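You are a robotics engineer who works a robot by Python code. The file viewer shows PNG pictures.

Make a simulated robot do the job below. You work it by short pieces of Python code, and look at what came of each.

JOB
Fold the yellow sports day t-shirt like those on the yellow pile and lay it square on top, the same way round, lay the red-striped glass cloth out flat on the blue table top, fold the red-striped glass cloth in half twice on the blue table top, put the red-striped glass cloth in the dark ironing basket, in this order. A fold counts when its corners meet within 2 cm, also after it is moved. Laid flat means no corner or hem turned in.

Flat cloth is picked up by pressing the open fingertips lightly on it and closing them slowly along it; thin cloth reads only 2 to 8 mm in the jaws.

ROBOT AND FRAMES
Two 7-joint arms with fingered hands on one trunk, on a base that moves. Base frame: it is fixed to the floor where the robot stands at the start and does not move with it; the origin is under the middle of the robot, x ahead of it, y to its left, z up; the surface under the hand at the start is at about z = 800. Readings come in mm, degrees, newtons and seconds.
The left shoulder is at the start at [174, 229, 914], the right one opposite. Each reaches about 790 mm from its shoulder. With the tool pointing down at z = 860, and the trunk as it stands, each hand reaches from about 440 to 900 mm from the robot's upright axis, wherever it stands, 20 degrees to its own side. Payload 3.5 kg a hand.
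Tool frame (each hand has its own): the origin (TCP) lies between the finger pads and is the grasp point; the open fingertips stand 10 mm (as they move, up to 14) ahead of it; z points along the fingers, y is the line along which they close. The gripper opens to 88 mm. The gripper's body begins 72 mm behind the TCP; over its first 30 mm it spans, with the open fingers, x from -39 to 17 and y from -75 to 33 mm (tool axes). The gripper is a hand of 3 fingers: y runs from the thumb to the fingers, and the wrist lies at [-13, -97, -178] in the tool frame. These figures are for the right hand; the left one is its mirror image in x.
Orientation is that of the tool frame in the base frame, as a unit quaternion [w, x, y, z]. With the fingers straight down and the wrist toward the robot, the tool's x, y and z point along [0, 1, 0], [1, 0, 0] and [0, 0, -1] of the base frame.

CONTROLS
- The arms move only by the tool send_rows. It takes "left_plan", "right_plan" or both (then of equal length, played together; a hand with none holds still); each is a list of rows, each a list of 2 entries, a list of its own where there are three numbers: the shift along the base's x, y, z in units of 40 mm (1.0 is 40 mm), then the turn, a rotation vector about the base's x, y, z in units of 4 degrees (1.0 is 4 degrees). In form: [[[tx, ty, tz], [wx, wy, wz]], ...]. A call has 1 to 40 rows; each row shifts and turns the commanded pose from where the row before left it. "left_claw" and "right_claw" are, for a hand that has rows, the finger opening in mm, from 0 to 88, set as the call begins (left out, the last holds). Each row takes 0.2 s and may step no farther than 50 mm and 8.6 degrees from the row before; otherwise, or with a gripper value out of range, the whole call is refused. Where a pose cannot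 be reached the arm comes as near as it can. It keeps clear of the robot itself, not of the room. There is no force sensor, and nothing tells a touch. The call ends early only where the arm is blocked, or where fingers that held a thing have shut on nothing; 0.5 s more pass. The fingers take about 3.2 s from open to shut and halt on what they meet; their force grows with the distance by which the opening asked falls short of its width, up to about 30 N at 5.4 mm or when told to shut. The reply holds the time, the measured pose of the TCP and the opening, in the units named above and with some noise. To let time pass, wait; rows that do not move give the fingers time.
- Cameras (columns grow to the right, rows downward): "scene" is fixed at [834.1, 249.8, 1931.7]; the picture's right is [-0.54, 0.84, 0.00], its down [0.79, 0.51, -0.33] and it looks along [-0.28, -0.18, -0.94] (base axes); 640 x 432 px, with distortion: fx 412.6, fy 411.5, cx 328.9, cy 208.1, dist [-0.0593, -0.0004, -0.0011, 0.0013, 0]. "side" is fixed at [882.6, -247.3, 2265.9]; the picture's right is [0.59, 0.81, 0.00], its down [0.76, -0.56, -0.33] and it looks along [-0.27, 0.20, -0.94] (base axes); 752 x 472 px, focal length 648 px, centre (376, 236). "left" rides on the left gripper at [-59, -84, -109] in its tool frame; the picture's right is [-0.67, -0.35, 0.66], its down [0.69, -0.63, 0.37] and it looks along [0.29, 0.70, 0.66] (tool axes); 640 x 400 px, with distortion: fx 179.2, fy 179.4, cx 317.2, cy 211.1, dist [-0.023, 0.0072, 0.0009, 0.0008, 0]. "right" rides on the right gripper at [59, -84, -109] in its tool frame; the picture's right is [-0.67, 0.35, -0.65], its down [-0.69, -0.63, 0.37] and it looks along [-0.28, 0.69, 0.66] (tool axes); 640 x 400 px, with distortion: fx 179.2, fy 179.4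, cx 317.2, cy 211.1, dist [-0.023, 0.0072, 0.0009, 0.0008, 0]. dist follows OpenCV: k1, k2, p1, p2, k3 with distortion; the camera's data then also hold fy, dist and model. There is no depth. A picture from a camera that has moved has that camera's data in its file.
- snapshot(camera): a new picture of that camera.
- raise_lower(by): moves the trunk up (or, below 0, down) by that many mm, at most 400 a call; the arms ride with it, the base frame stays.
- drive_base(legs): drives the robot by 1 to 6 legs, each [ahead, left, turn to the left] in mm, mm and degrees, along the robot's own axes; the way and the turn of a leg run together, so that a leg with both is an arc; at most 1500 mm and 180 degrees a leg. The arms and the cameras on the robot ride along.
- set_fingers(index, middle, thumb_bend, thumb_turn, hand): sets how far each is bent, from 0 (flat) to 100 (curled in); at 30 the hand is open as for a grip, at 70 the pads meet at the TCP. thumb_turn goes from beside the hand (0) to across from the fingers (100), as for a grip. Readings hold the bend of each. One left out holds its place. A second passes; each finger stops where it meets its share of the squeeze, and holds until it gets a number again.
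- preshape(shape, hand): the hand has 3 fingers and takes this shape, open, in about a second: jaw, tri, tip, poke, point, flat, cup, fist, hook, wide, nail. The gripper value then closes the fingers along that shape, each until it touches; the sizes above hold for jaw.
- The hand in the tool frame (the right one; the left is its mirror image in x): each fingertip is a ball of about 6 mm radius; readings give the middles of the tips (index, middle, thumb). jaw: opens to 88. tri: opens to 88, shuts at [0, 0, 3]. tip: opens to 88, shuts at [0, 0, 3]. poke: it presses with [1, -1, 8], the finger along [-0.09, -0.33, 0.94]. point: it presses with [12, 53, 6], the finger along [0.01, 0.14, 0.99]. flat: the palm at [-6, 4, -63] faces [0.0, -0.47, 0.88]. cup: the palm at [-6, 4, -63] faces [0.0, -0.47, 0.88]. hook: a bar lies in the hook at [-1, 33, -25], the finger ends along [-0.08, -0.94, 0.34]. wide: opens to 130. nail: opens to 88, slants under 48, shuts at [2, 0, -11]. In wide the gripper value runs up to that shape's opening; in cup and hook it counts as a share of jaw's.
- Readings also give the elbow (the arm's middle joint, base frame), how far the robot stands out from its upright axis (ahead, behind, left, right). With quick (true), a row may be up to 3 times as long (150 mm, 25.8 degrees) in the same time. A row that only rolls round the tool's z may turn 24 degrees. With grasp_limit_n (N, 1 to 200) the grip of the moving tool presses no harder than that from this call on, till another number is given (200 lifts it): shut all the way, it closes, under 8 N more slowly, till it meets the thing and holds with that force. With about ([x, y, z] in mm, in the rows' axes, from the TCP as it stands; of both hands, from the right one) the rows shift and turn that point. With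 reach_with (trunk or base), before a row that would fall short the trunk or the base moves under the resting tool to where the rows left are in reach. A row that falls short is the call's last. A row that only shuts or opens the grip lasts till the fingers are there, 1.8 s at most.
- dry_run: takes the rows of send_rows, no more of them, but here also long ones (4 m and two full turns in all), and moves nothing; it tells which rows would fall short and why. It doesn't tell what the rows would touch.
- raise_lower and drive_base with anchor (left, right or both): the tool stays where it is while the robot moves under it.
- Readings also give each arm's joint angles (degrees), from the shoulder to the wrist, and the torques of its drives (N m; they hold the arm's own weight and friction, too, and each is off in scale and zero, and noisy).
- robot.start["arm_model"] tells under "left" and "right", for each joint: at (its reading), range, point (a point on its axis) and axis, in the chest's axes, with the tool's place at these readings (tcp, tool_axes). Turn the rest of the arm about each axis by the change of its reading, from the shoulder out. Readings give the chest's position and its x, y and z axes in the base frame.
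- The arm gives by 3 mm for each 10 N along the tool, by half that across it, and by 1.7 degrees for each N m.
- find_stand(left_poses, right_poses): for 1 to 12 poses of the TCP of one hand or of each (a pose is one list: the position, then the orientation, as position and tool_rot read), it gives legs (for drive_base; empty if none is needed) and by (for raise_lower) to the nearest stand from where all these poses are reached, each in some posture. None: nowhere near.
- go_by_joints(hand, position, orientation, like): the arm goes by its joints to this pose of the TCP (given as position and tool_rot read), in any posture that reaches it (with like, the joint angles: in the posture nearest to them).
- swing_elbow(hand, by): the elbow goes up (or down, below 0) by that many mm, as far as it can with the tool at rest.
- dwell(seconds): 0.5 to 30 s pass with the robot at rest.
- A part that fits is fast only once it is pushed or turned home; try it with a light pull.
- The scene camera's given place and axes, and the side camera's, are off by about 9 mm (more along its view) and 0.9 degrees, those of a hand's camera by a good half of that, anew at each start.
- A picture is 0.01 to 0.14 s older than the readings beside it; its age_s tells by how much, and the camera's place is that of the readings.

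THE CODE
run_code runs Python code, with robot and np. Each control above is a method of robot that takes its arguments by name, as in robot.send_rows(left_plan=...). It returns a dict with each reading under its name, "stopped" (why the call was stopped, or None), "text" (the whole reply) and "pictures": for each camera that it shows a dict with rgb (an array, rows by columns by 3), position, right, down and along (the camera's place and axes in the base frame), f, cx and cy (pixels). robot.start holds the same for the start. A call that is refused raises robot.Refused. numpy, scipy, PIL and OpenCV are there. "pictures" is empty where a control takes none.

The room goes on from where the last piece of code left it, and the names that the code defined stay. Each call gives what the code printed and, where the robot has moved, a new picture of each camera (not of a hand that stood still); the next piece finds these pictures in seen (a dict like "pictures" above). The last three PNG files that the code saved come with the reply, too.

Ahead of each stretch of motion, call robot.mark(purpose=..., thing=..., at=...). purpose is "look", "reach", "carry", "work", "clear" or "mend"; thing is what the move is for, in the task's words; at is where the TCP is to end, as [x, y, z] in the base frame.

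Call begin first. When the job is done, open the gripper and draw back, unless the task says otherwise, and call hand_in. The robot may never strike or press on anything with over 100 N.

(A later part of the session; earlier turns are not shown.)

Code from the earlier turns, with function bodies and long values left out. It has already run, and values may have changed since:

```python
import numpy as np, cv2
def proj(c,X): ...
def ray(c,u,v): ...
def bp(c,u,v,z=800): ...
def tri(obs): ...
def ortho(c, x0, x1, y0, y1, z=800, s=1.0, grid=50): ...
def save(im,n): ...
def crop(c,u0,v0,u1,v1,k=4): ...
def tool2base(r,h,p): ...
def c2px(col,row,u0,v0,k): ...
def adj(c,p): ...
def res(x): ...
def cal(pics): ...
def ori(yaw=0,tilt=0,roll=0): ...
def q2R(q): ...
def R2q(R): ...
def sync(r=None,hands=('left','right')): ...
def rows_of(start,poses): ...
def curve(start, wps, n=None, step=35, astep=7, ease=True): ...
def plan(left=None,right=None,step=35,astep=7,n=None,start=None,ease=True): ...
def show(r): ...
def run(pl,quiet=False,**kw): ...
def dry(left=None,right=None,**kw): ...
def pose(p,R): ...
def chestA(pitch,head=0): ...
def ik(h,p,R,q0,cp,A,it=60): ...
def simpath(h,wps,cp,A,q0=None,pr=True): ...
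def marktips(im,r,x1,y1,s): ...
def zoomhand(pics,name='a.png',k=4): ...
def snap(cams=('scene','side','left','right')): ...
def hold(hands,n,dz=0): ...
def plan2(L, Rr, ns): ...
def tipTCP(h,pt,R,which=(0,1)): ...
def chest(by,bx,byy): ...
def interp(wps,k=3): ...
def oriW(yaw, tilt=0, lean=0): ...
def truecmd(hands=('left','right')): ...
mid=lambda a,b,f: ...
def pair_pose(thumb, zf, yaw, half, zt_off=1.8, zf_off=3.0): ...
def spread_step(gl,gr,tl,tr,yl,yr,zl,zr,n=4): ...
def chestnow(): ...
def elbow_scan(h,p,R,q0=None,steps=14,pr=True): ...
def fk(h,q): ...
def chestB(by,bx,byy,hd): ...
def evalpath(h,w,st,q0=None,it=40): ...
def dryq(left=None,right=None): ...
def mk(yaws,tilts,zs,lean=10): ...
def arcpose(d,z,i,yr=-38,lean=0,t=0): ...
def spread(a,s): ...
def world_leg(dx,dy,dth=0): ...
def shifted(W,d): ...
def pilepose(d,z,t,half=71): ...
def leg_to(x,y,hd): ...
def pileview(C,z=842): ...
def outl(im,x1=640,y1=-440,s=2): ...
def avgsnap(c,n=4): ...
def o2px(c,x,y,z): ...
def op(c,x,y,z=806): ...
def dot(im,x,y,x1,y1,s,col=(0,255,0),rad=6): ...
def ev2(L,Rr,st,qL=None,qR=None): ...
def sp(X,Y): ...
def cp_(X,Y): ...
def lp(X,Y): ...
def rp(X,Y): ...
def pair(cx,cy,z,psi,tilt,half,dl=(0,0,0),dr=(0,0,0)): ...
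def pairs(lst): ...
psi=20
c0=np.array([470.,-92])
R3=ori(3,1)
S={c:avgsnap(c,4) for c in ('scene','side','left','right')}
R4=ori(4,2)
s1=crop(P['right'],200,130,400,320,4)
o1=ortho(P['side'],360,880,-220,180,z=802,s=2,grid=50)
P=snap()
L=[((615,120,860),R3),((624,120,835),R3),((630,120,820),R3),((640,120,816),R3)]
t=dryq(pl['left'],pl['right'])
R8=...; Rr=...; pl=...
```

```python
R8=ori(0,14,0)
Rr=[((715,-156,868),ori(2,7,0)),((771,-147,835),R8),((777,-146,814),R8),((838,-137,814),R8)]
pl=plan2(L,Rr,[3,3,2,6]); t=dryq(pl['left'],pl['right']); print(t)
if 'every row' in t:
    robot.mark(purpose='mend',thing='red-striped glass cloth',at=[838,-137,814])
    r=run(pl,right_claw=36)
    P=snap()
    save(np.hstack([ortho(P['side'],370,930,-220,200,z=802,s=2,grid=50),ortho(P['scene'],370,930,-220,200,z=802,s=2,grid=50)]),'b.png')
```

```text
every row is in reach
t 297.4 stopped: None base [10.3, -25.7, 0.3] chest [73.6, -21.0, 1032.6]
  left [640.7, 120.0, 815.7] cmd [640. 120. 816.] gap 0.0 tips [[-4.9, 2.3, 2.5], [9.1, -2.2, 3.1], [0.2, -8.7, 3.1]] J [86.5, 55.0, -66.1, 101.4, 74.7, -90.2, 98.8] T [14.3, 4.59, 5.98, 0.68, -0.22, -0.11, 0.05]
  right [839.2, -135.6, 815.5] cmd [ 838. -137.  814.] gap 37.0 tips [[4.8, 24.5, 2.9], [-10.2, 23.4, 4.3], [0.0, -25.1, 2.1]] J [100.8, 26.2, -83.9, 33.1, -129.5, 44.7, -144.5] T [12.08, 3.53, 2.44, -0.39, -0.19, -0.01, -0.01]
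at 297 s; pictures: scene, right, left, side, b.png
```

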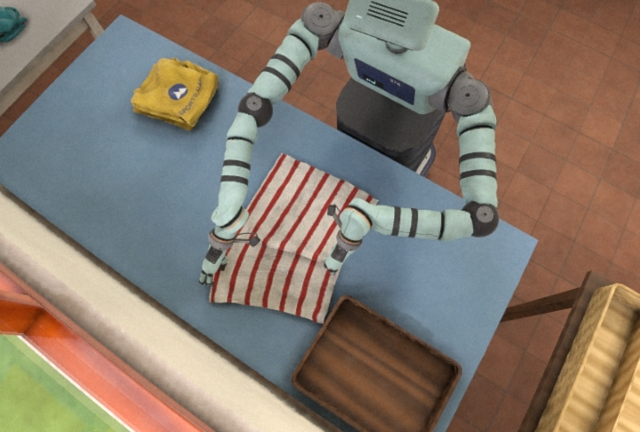

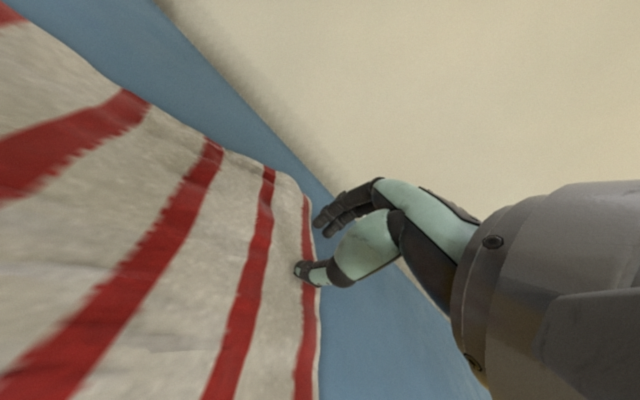

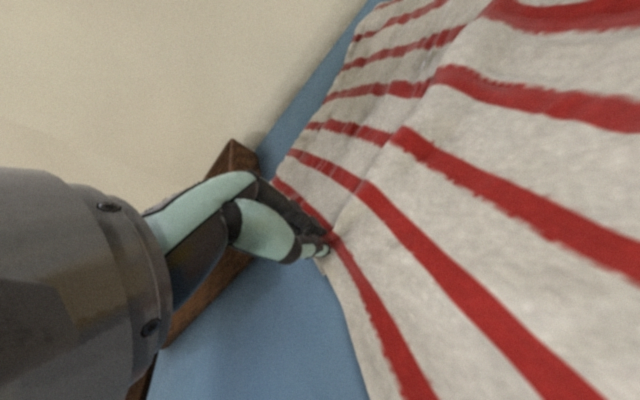

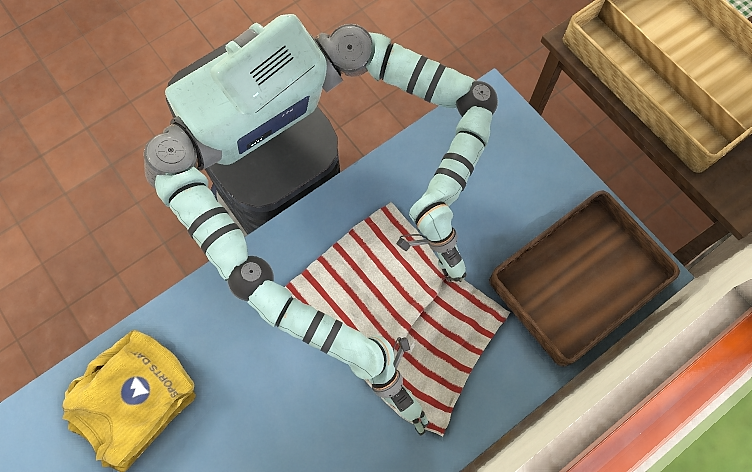

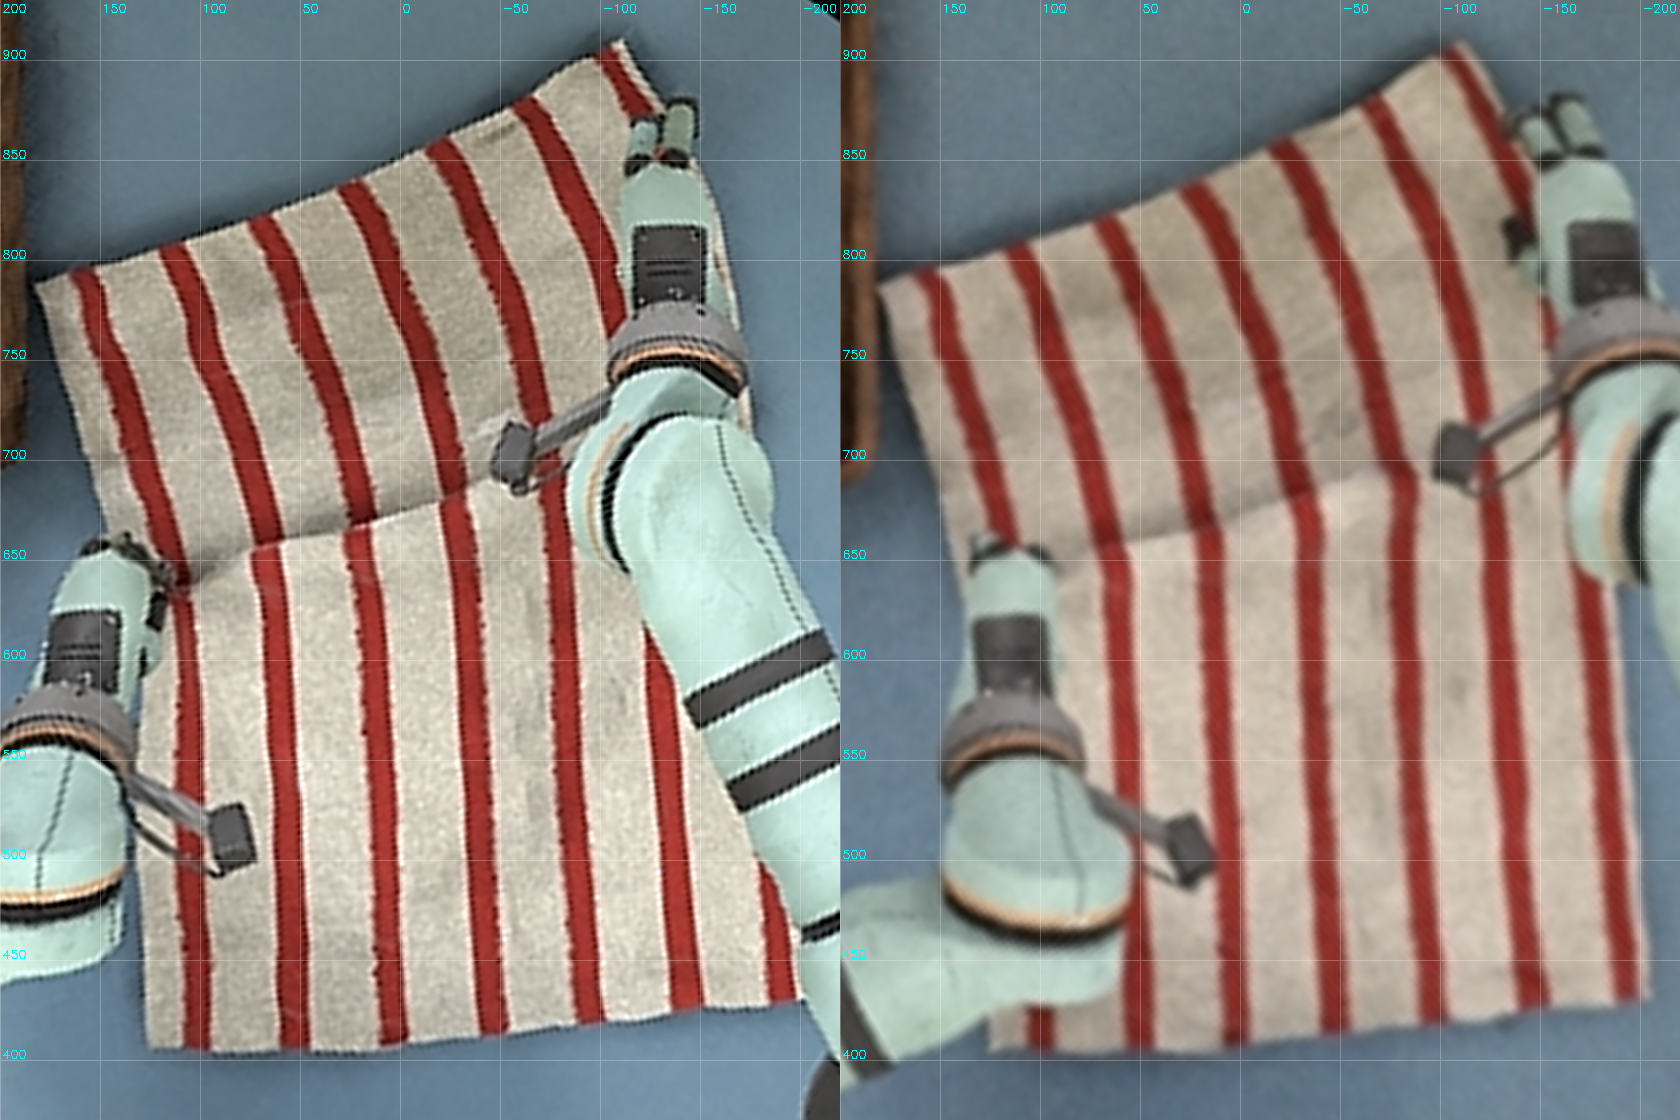

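```python
Rr=[((825,-139,835),ori(1,13,0)),((740,-152,850),ori(5,6,0)),((674,-161,832),ori(7.5,0,-2))]
robot.mark(purpose='mend',thing='red-striped glass cloth',at=[673,-161,808])
r=run(plan2(None,Rr,[2,3,3]),right_claw=42)
S={c:avgsnap(c,4) for c in ('scene','side','left','right')}
save(np.hstack([ortho(S[c],420,920,-230,-80,z=802,s=2.4,grid=20) for c in ('side','scene','right')]),'b.png')
def level(h,r,w=(1,1,1),bias=(0,0,0)):
    # tilt, roll that bring the three tips level (bias: mm each tip is to stand lower)
    t=np.array(r[h+'_fingertips']); from scipy.optimize import least_squares
    f=lambda p:(ori(0,p[0],p[1]).apply(t)[:,2]+bias-p[2])*w
    return least_squares(f,[0,0,0]).x
print(level('right',r,bias=(0.3,0,0.1)))
```

```text
t 299.5 stopped: None base [10.3, -25.7, 0.3] chest [74.3, -21.8, 1032.4]
  left [640.9, 119.3, 815.8] cmd [640. 120. 816.] gap 0.0 tips [[-4.9, 2.3, 2.5], [9.1, -2.2, 3.1], [0.2, -8.7, 3.1]] J [86.6, 55.0, -66.1, 101.5, 74.7, -90.2, 98.9] T [14.03, 4.08, 5.87, 0.4, -0.27, -0.05, 0.04]
  right [673.4, -161.0, 831.8] cmd [ 674. -161.  832.] gap 41.4 tips [[4.6, 27.3, 2.8], [-10.0, 27.0, 4.7], [-0.2, -27.4, 3.0]] J [105.0, 57.0, -89.1, 92.8, -135.2, 66.7, -134.8] T [11.5, 2.86, 7.99, -0.91, -0.16, -0.26, -0.01]
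[ 0.33423779 -8.58900909 -2.99627441]
at 299 s; pictures: scene, right, side, b.png
```

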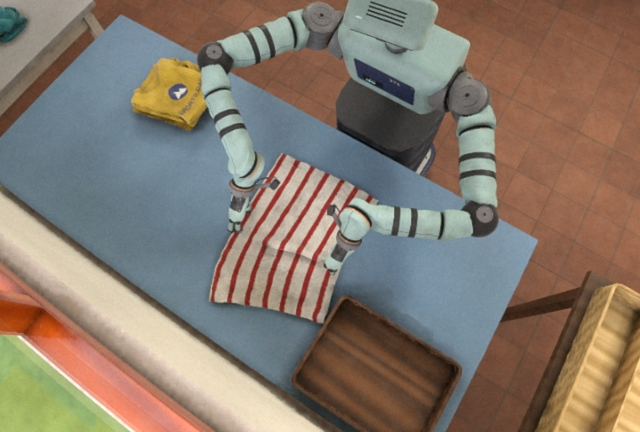

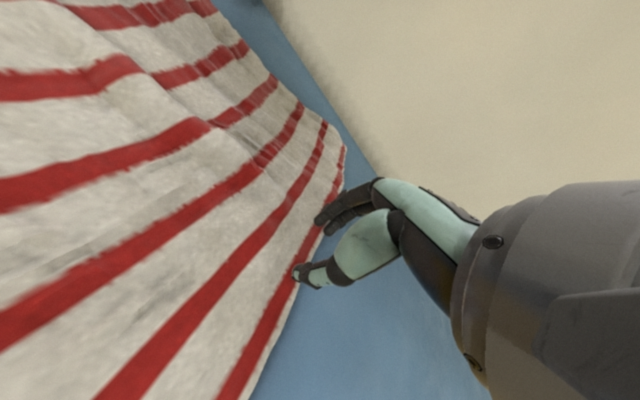

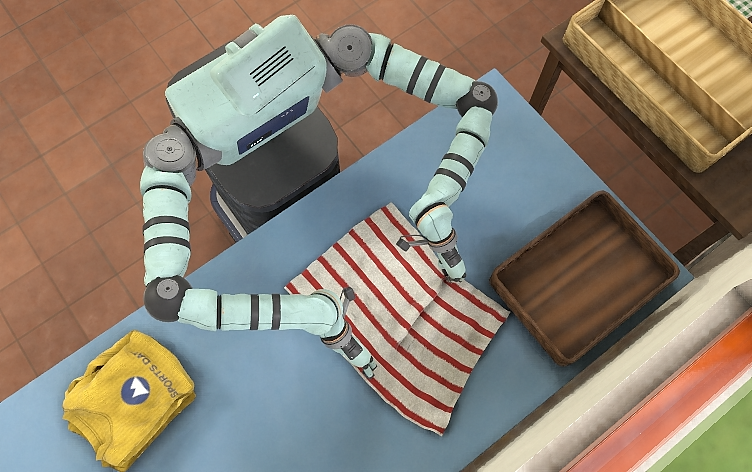

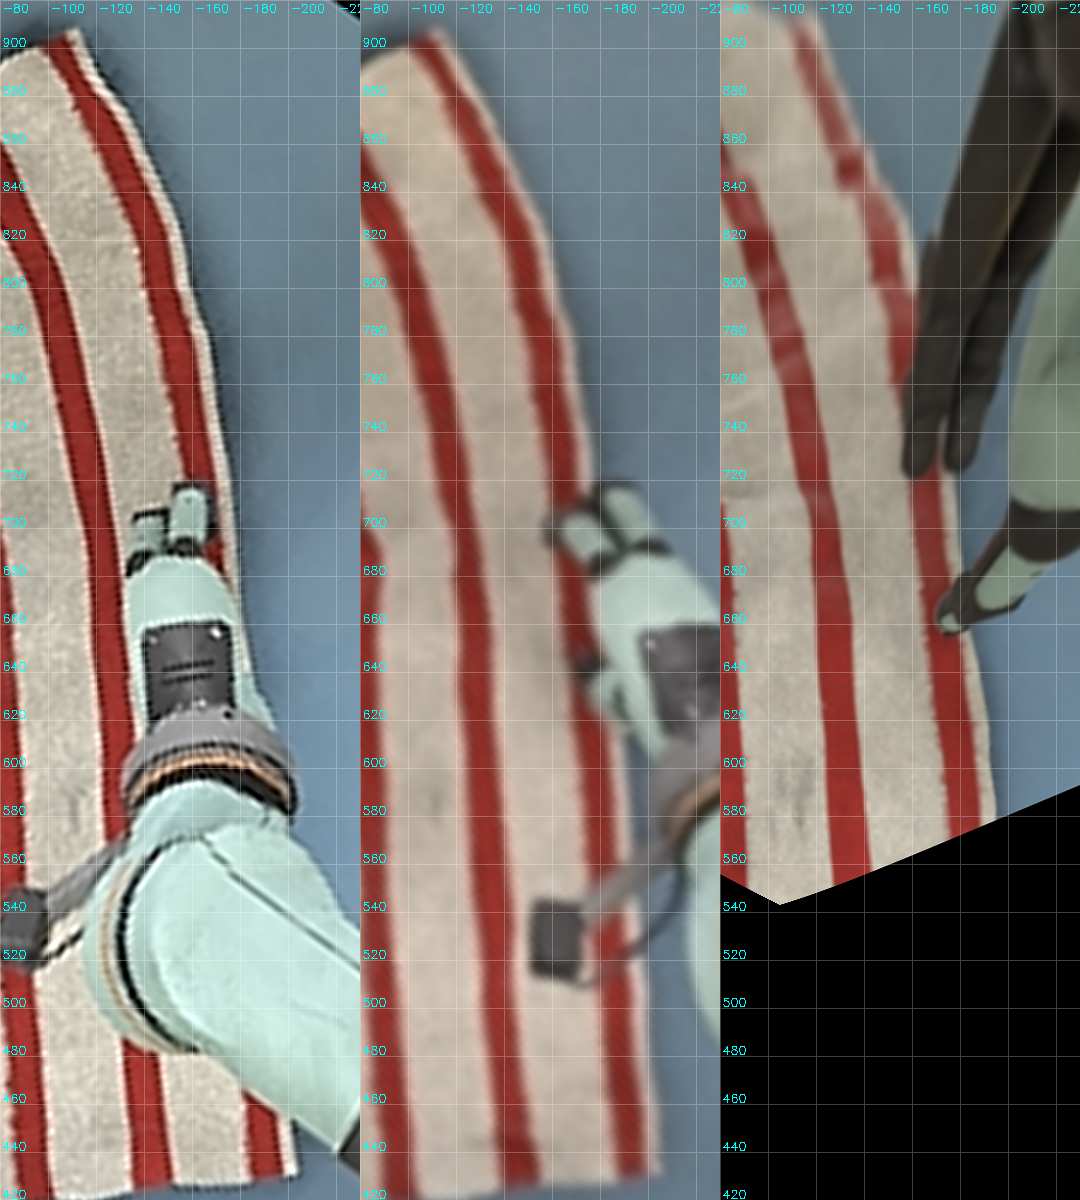

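```python
R4=ori(7.5,0,-5)
r=run(plan2(None,[((673,-160.7,818),R4),((673,-160.7,808.2),R4)],[2,2]))
r=run(hold(['right'],8,0),right_claw=0)
P=snap()
save(crop(P['right'],200,130,400,320,5),'a.png')
save(np.hstack([ortho(P['side'],370,930,-220,200,z=802,s=2,grid=50),ortho(P['scene'],370,930,-220,200,z=802,s=2,grid=50)]),'b.png')
```

```text
t 300.6 stopped: None base [10.3, -25.7, 0.3] chest [73.6, -21.6, 1032.6]
  left [640.1, 119.6, 815.7] cmd [640. 120. 816.] gap 0.0 tips [[-5.0, 1.9, 4.5], [9.1, -2.2, 3.1], [0.2, -8.7, 3.1]] J [86.5, 55.1, -66.1, 101.6, 74.6, -90.2, 98.9] T [13.41, 4.11, 5.84, 0.34, -0.29, 0.04, 0.0]
  right [673.0, -159.8, 810.6] cmd [ 673.  -160.7  808.2] gap 41.4 tips [[4.6, 27.3, 2.8], [-10.0, 27.0, 4.7], [-0.2, -27.4, 3.0]] J [104.2, 54.7, -91.2, 92.1, -139.1, 67.3, -132.9] T [9.84, 2.2, 5.87, -0.26, 0.09, -0.07, 0.02]
t 304.4 stopped: None base [10.3, -25.7, 0.3] chest [73.1, -21.3, 1032.5]
  left [640.1, 119.8, 815.6] cmd [640. 120. 816.] gap 0.0 tips [[-5.0, 1.9, 4.5], [9.1, -2.2, 3.1], [0.2, -8.7, 3.1]] J [86.5, 55.0, -66.1, 101.5, 74.6, -90.1, 98.8] T [13.93, 4.74, 5.93, 0.51, -0.23, -0.05, 0.02]
  right [672.8, -159.6, 811.8] cmd [ 673.  -160.7  808.2] gap 0.0 tips [[5.0, 4.0, 4.5], [-9.7, 2.3, 5.0], [0.9, -3.1, 2.6]] J [104.3, 54.8, -91.2, 92.1, -138.9, 67.3, -133.1] T [8.46, 2.51, 3.64, -0.2, 0.28, 0.28, -0.04]
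at 304 s; pictures: scene, right, side, a.png, b.png
```

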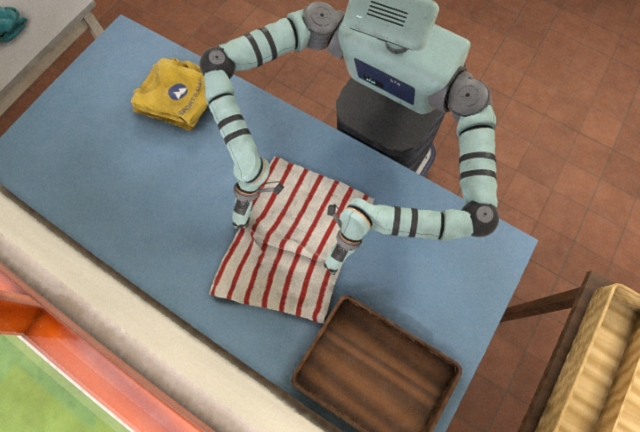

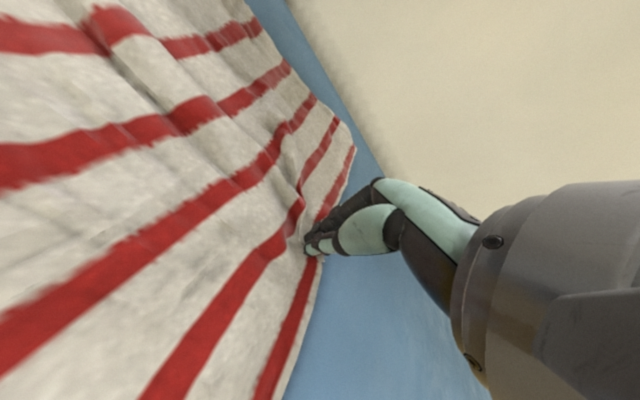

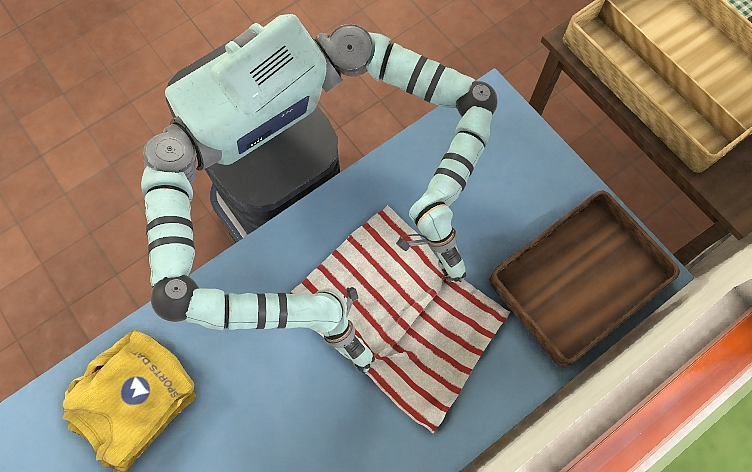

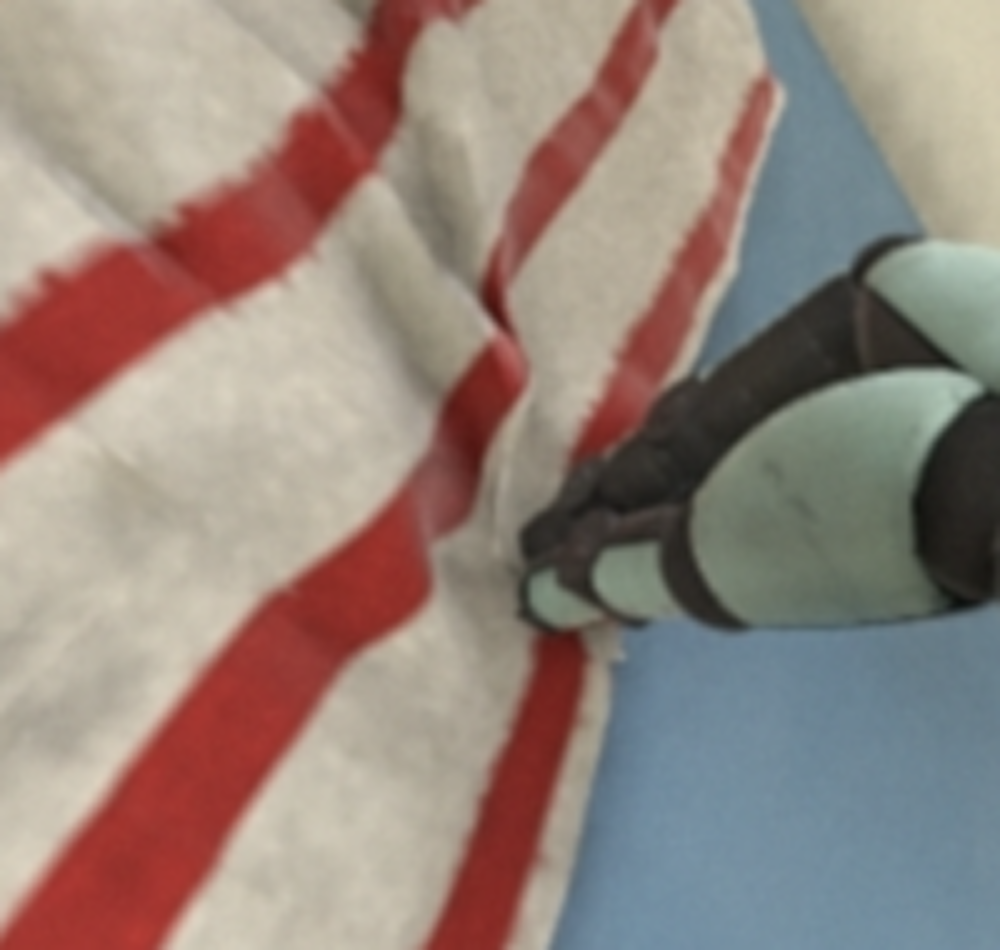

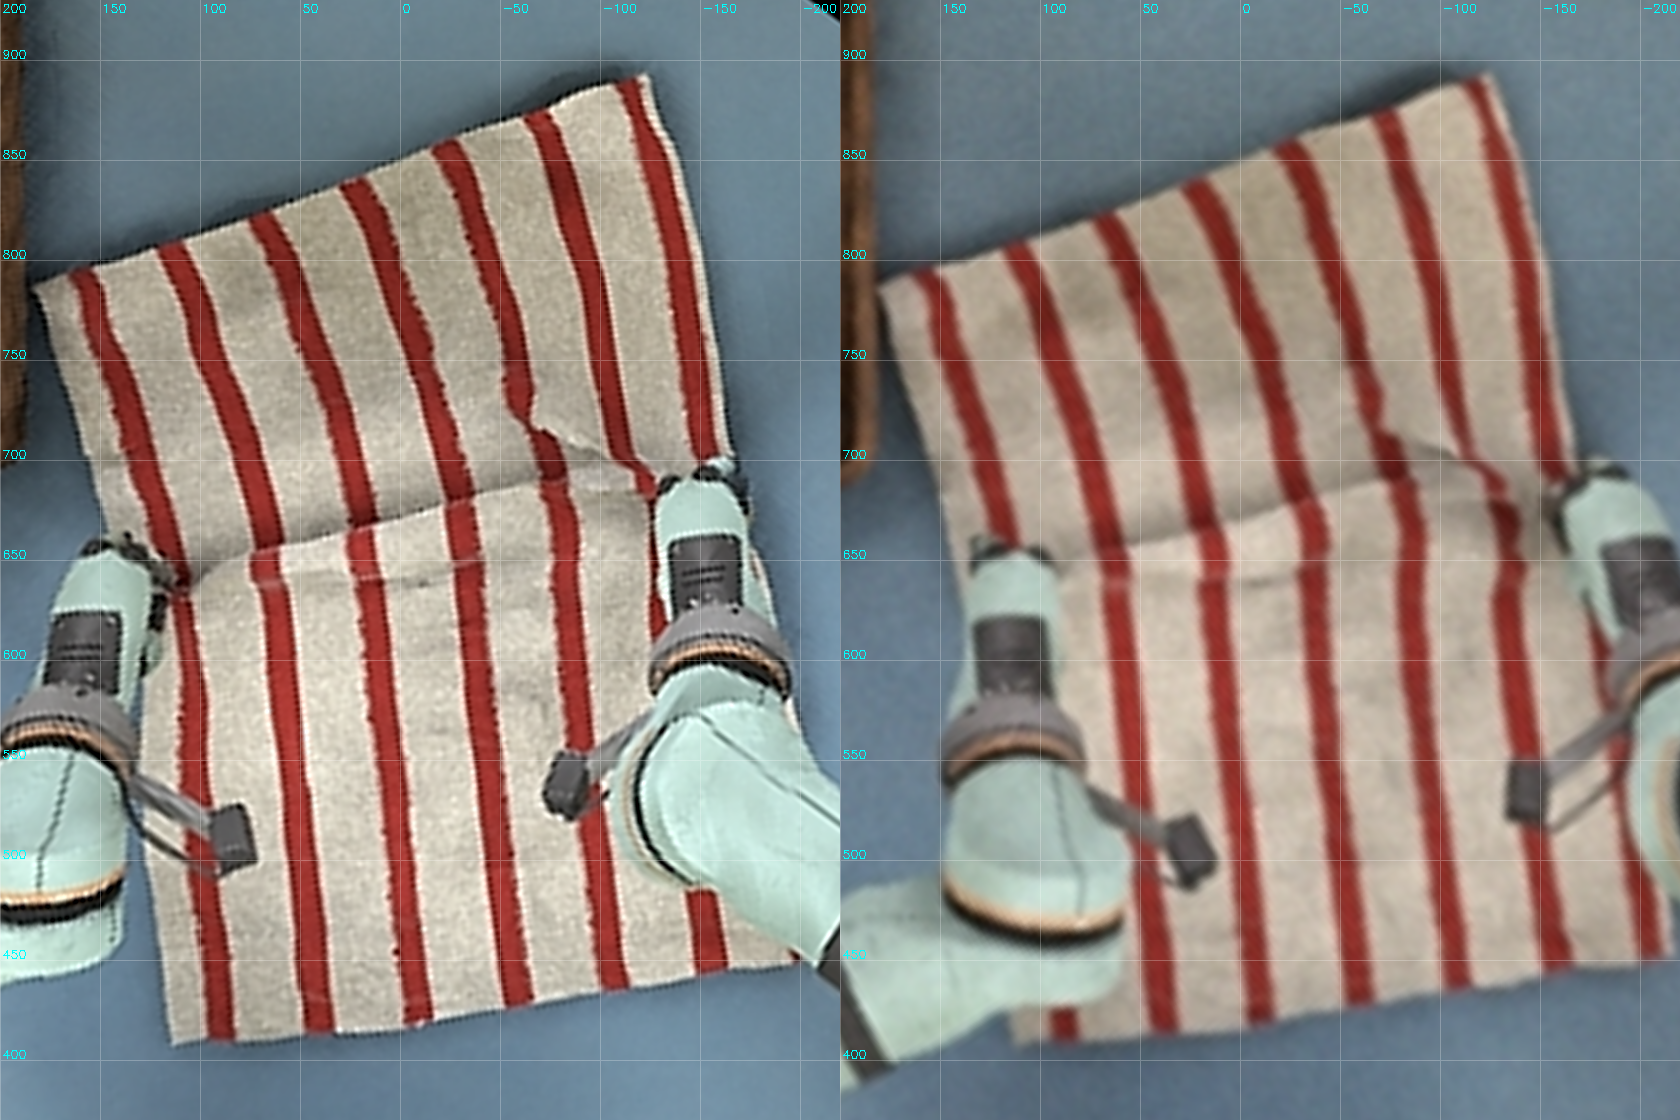

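```python
h=143.3
lst=[(648,-22,860,7.6,1,h),(570,-52,975,13,5,h),(*c0,1062,psi,8,h)]
L,Rr=pairs(lst); L=[(p+R.apply([0,3,0]),R) for p,R in L]
pl=plan2(L,Rr,[3,7,7]); t=dryq(pl['left'],pl['right']); print(t)
if 'every row' in t:
    robot.mark(purpose='work',thing='red-striped glass cloth',at=[float(v) for v in L[2][0].round()])
    r=run({k:v[:4] for k,v in pl.items()})
    P=snap(); zoomhand(P,'a.png')
    save(np.hstack([ortho(P['side'],370,930,-220,200,z=802,s=2,grid=50),ortho(P['scene'],370,930,-220,200,z=802,s=2,grid=50)]),'b.png')
```

```text
every row is in reach
t 306.3 stopped: None base [10.3, -25.7, 0.3] chest [74.3, -21.7, 1032.4]
  left [626.0, 119.8, 876.1] cmd [625.8 119.3 876. ] gap 0.0 tips [[-4.8, 1.4, 3.0], [9.1, -2.2, 3.1], [0.2, -8.7, 3.1]] J [93.7, 57.5, -65.4, 106.1, 85.0, -102.0, 109.8] T [13.45, 4.53, 6.09, 0.03, -0.28, -0.06, 0.03]
  right [662.5, -165.8, 877.6] cmd [ 662.4 -166.2  877. ] gap 0.0 tips [[4.9, 4.1, 4.0], [-9.7, 2.3, 5.0], [1.3, -1.7, 3.6]] J [108.2, 62.4, -86.9, 97.8, -131.6, 67.5, -136.7] T [11.0, 2.48, 7.8, -1.11, -0.22, -0.24, 0.05]
at 306 s; pictures: scene, right, left, side, a.png, b.png
```

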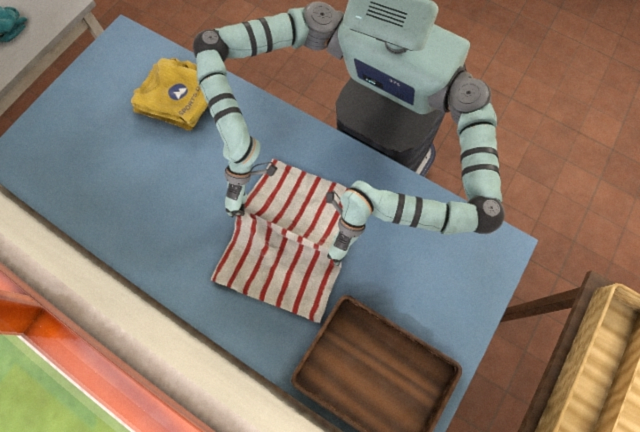

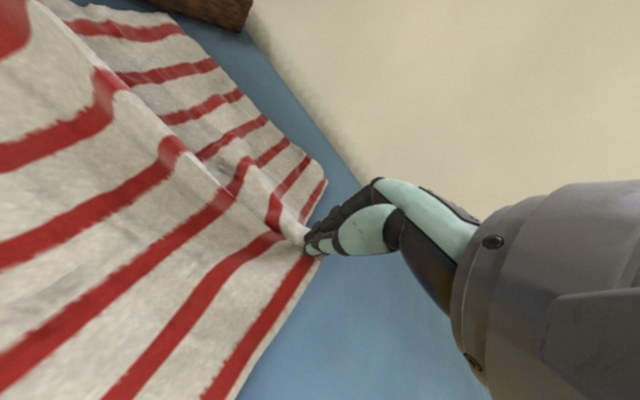

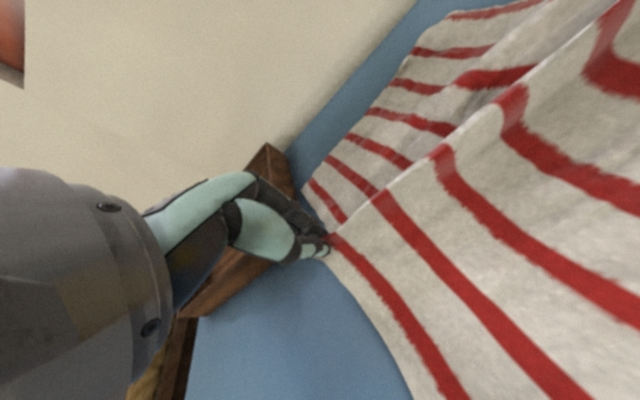

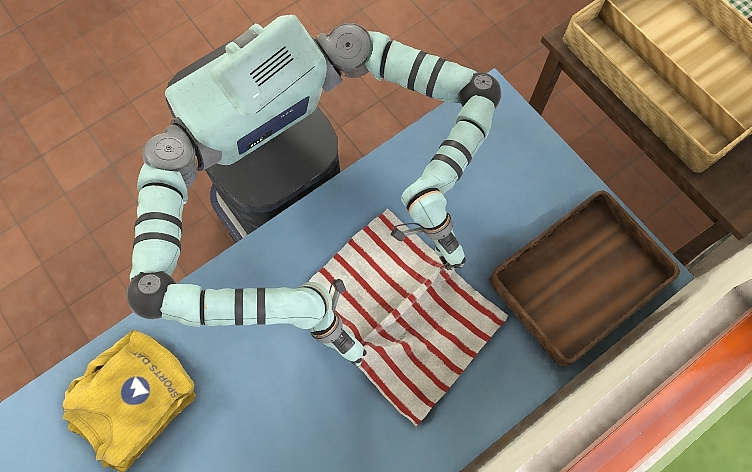

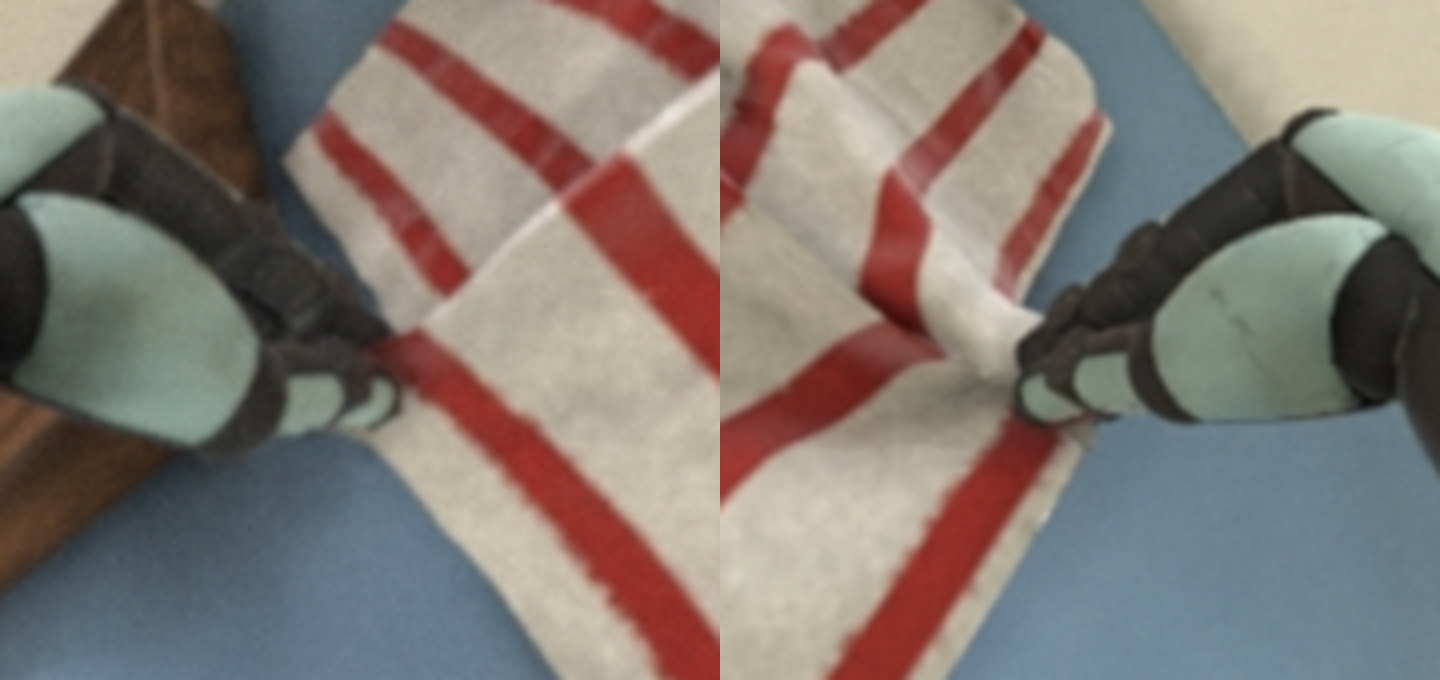

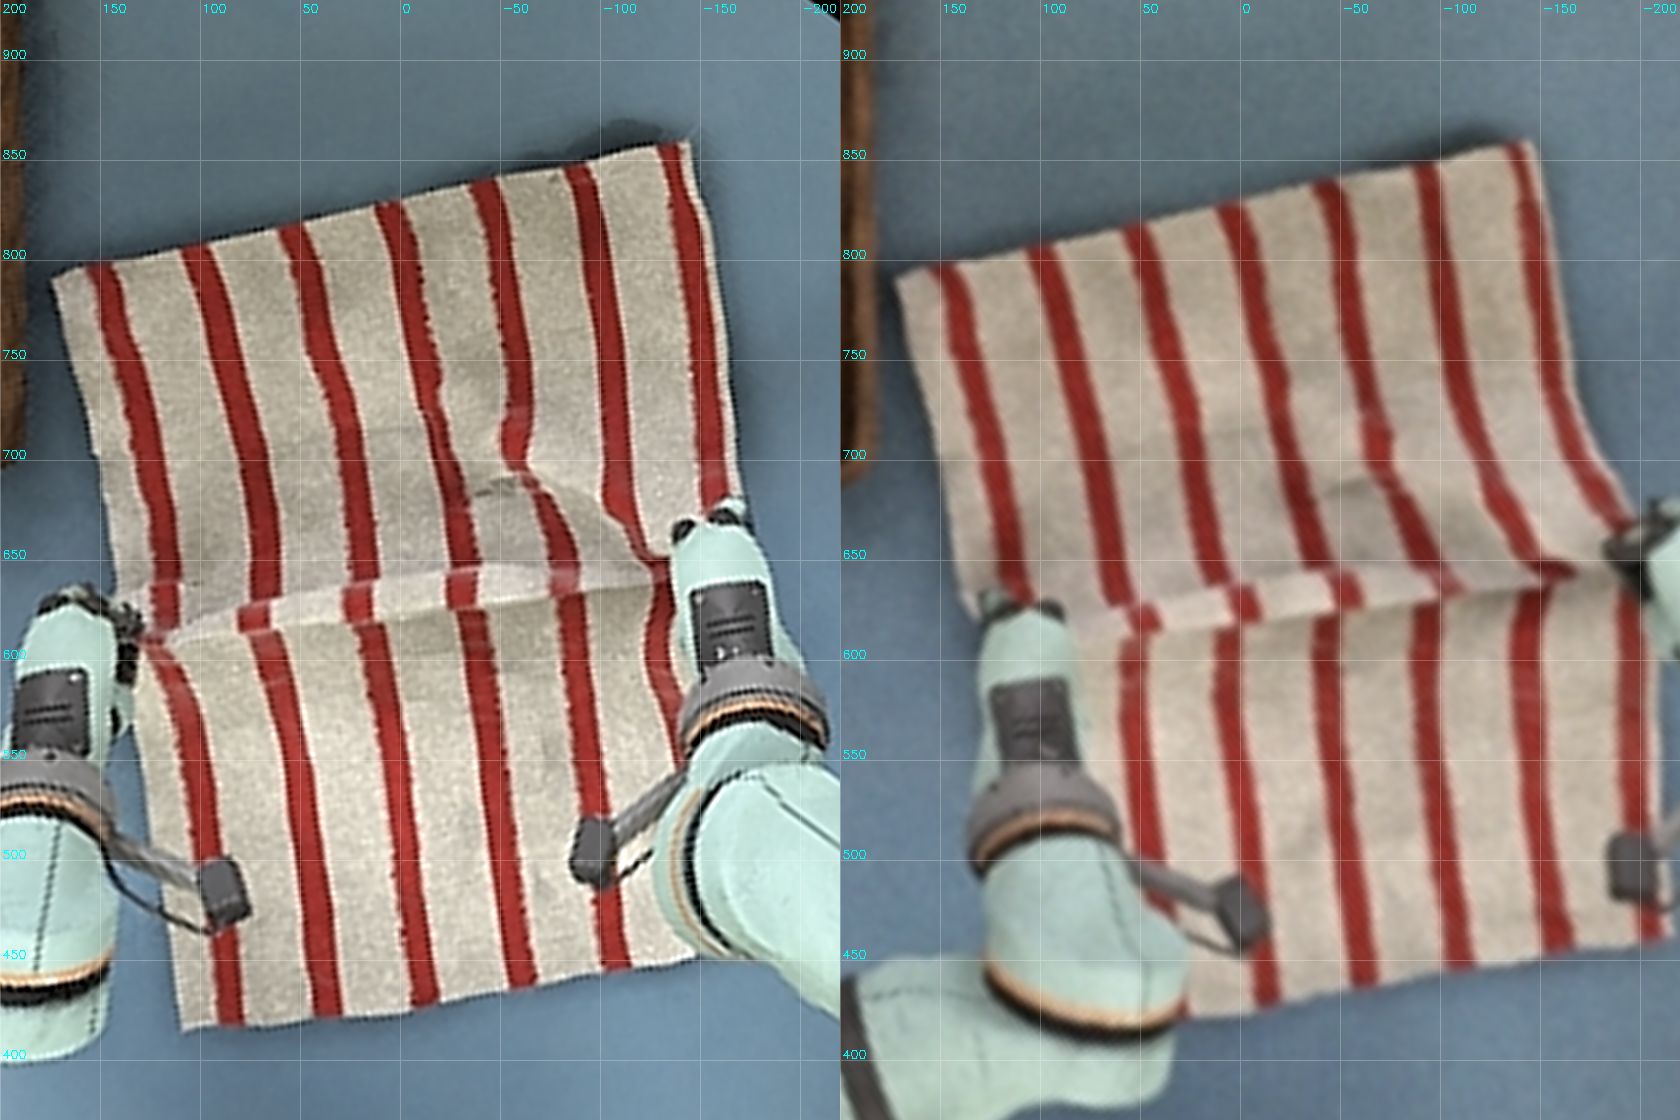

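```python
r=run({k:v[4:] for k,v in pl.items()})
robot.dwell(seconds=0.5)
P=snap()
save(np.hstack([crop(P['left'],200,0,640,400,2),crop(P['right'],0,0,440,400,2)]),'a.png')
save(np.hstack([crop(P['side'],240,160,460,380,4),crop(P['scene'],210,80,410,300,4)]),'b.png')
```

```text
t 309.9 stopped: None base [10.3, -25.7, 0.3] chest [72.7, -22.6, 1032.5]
  left [423.5, 42.8, 1062.1] cmd [ 423.8   43.7 1062.4] gap 0.0 tips [[-4.9, 1.9, 3.7], [9.1, -2.2, 3.1], [0.2, -8.7, 3.1]] J [149.5, 55.3, -82.9, 127.2, 139.8, -125.0, 162.7] T [8.43, 1.78, 3.67, -3.53, -0.42, -0.37, 0.02]
  right [517.9, -226.9, 1063.0] cmd [ 519.  -226.7 1062. ] gap 0.0 tips [[4.9, 4.1, 4.0], [-9.7, 2.3, 5.0], [-0.5, -2.7, 3.5]] J [124.3, 94.1, -74.4, 123.6, -109.8, 78.3, -158.2] T [6.46, -0.29, 6.21, -2.95, -0.22, -0.35, 0.01]
at 312 s; pictures: scene, right, left, side, a.png, b.png
```

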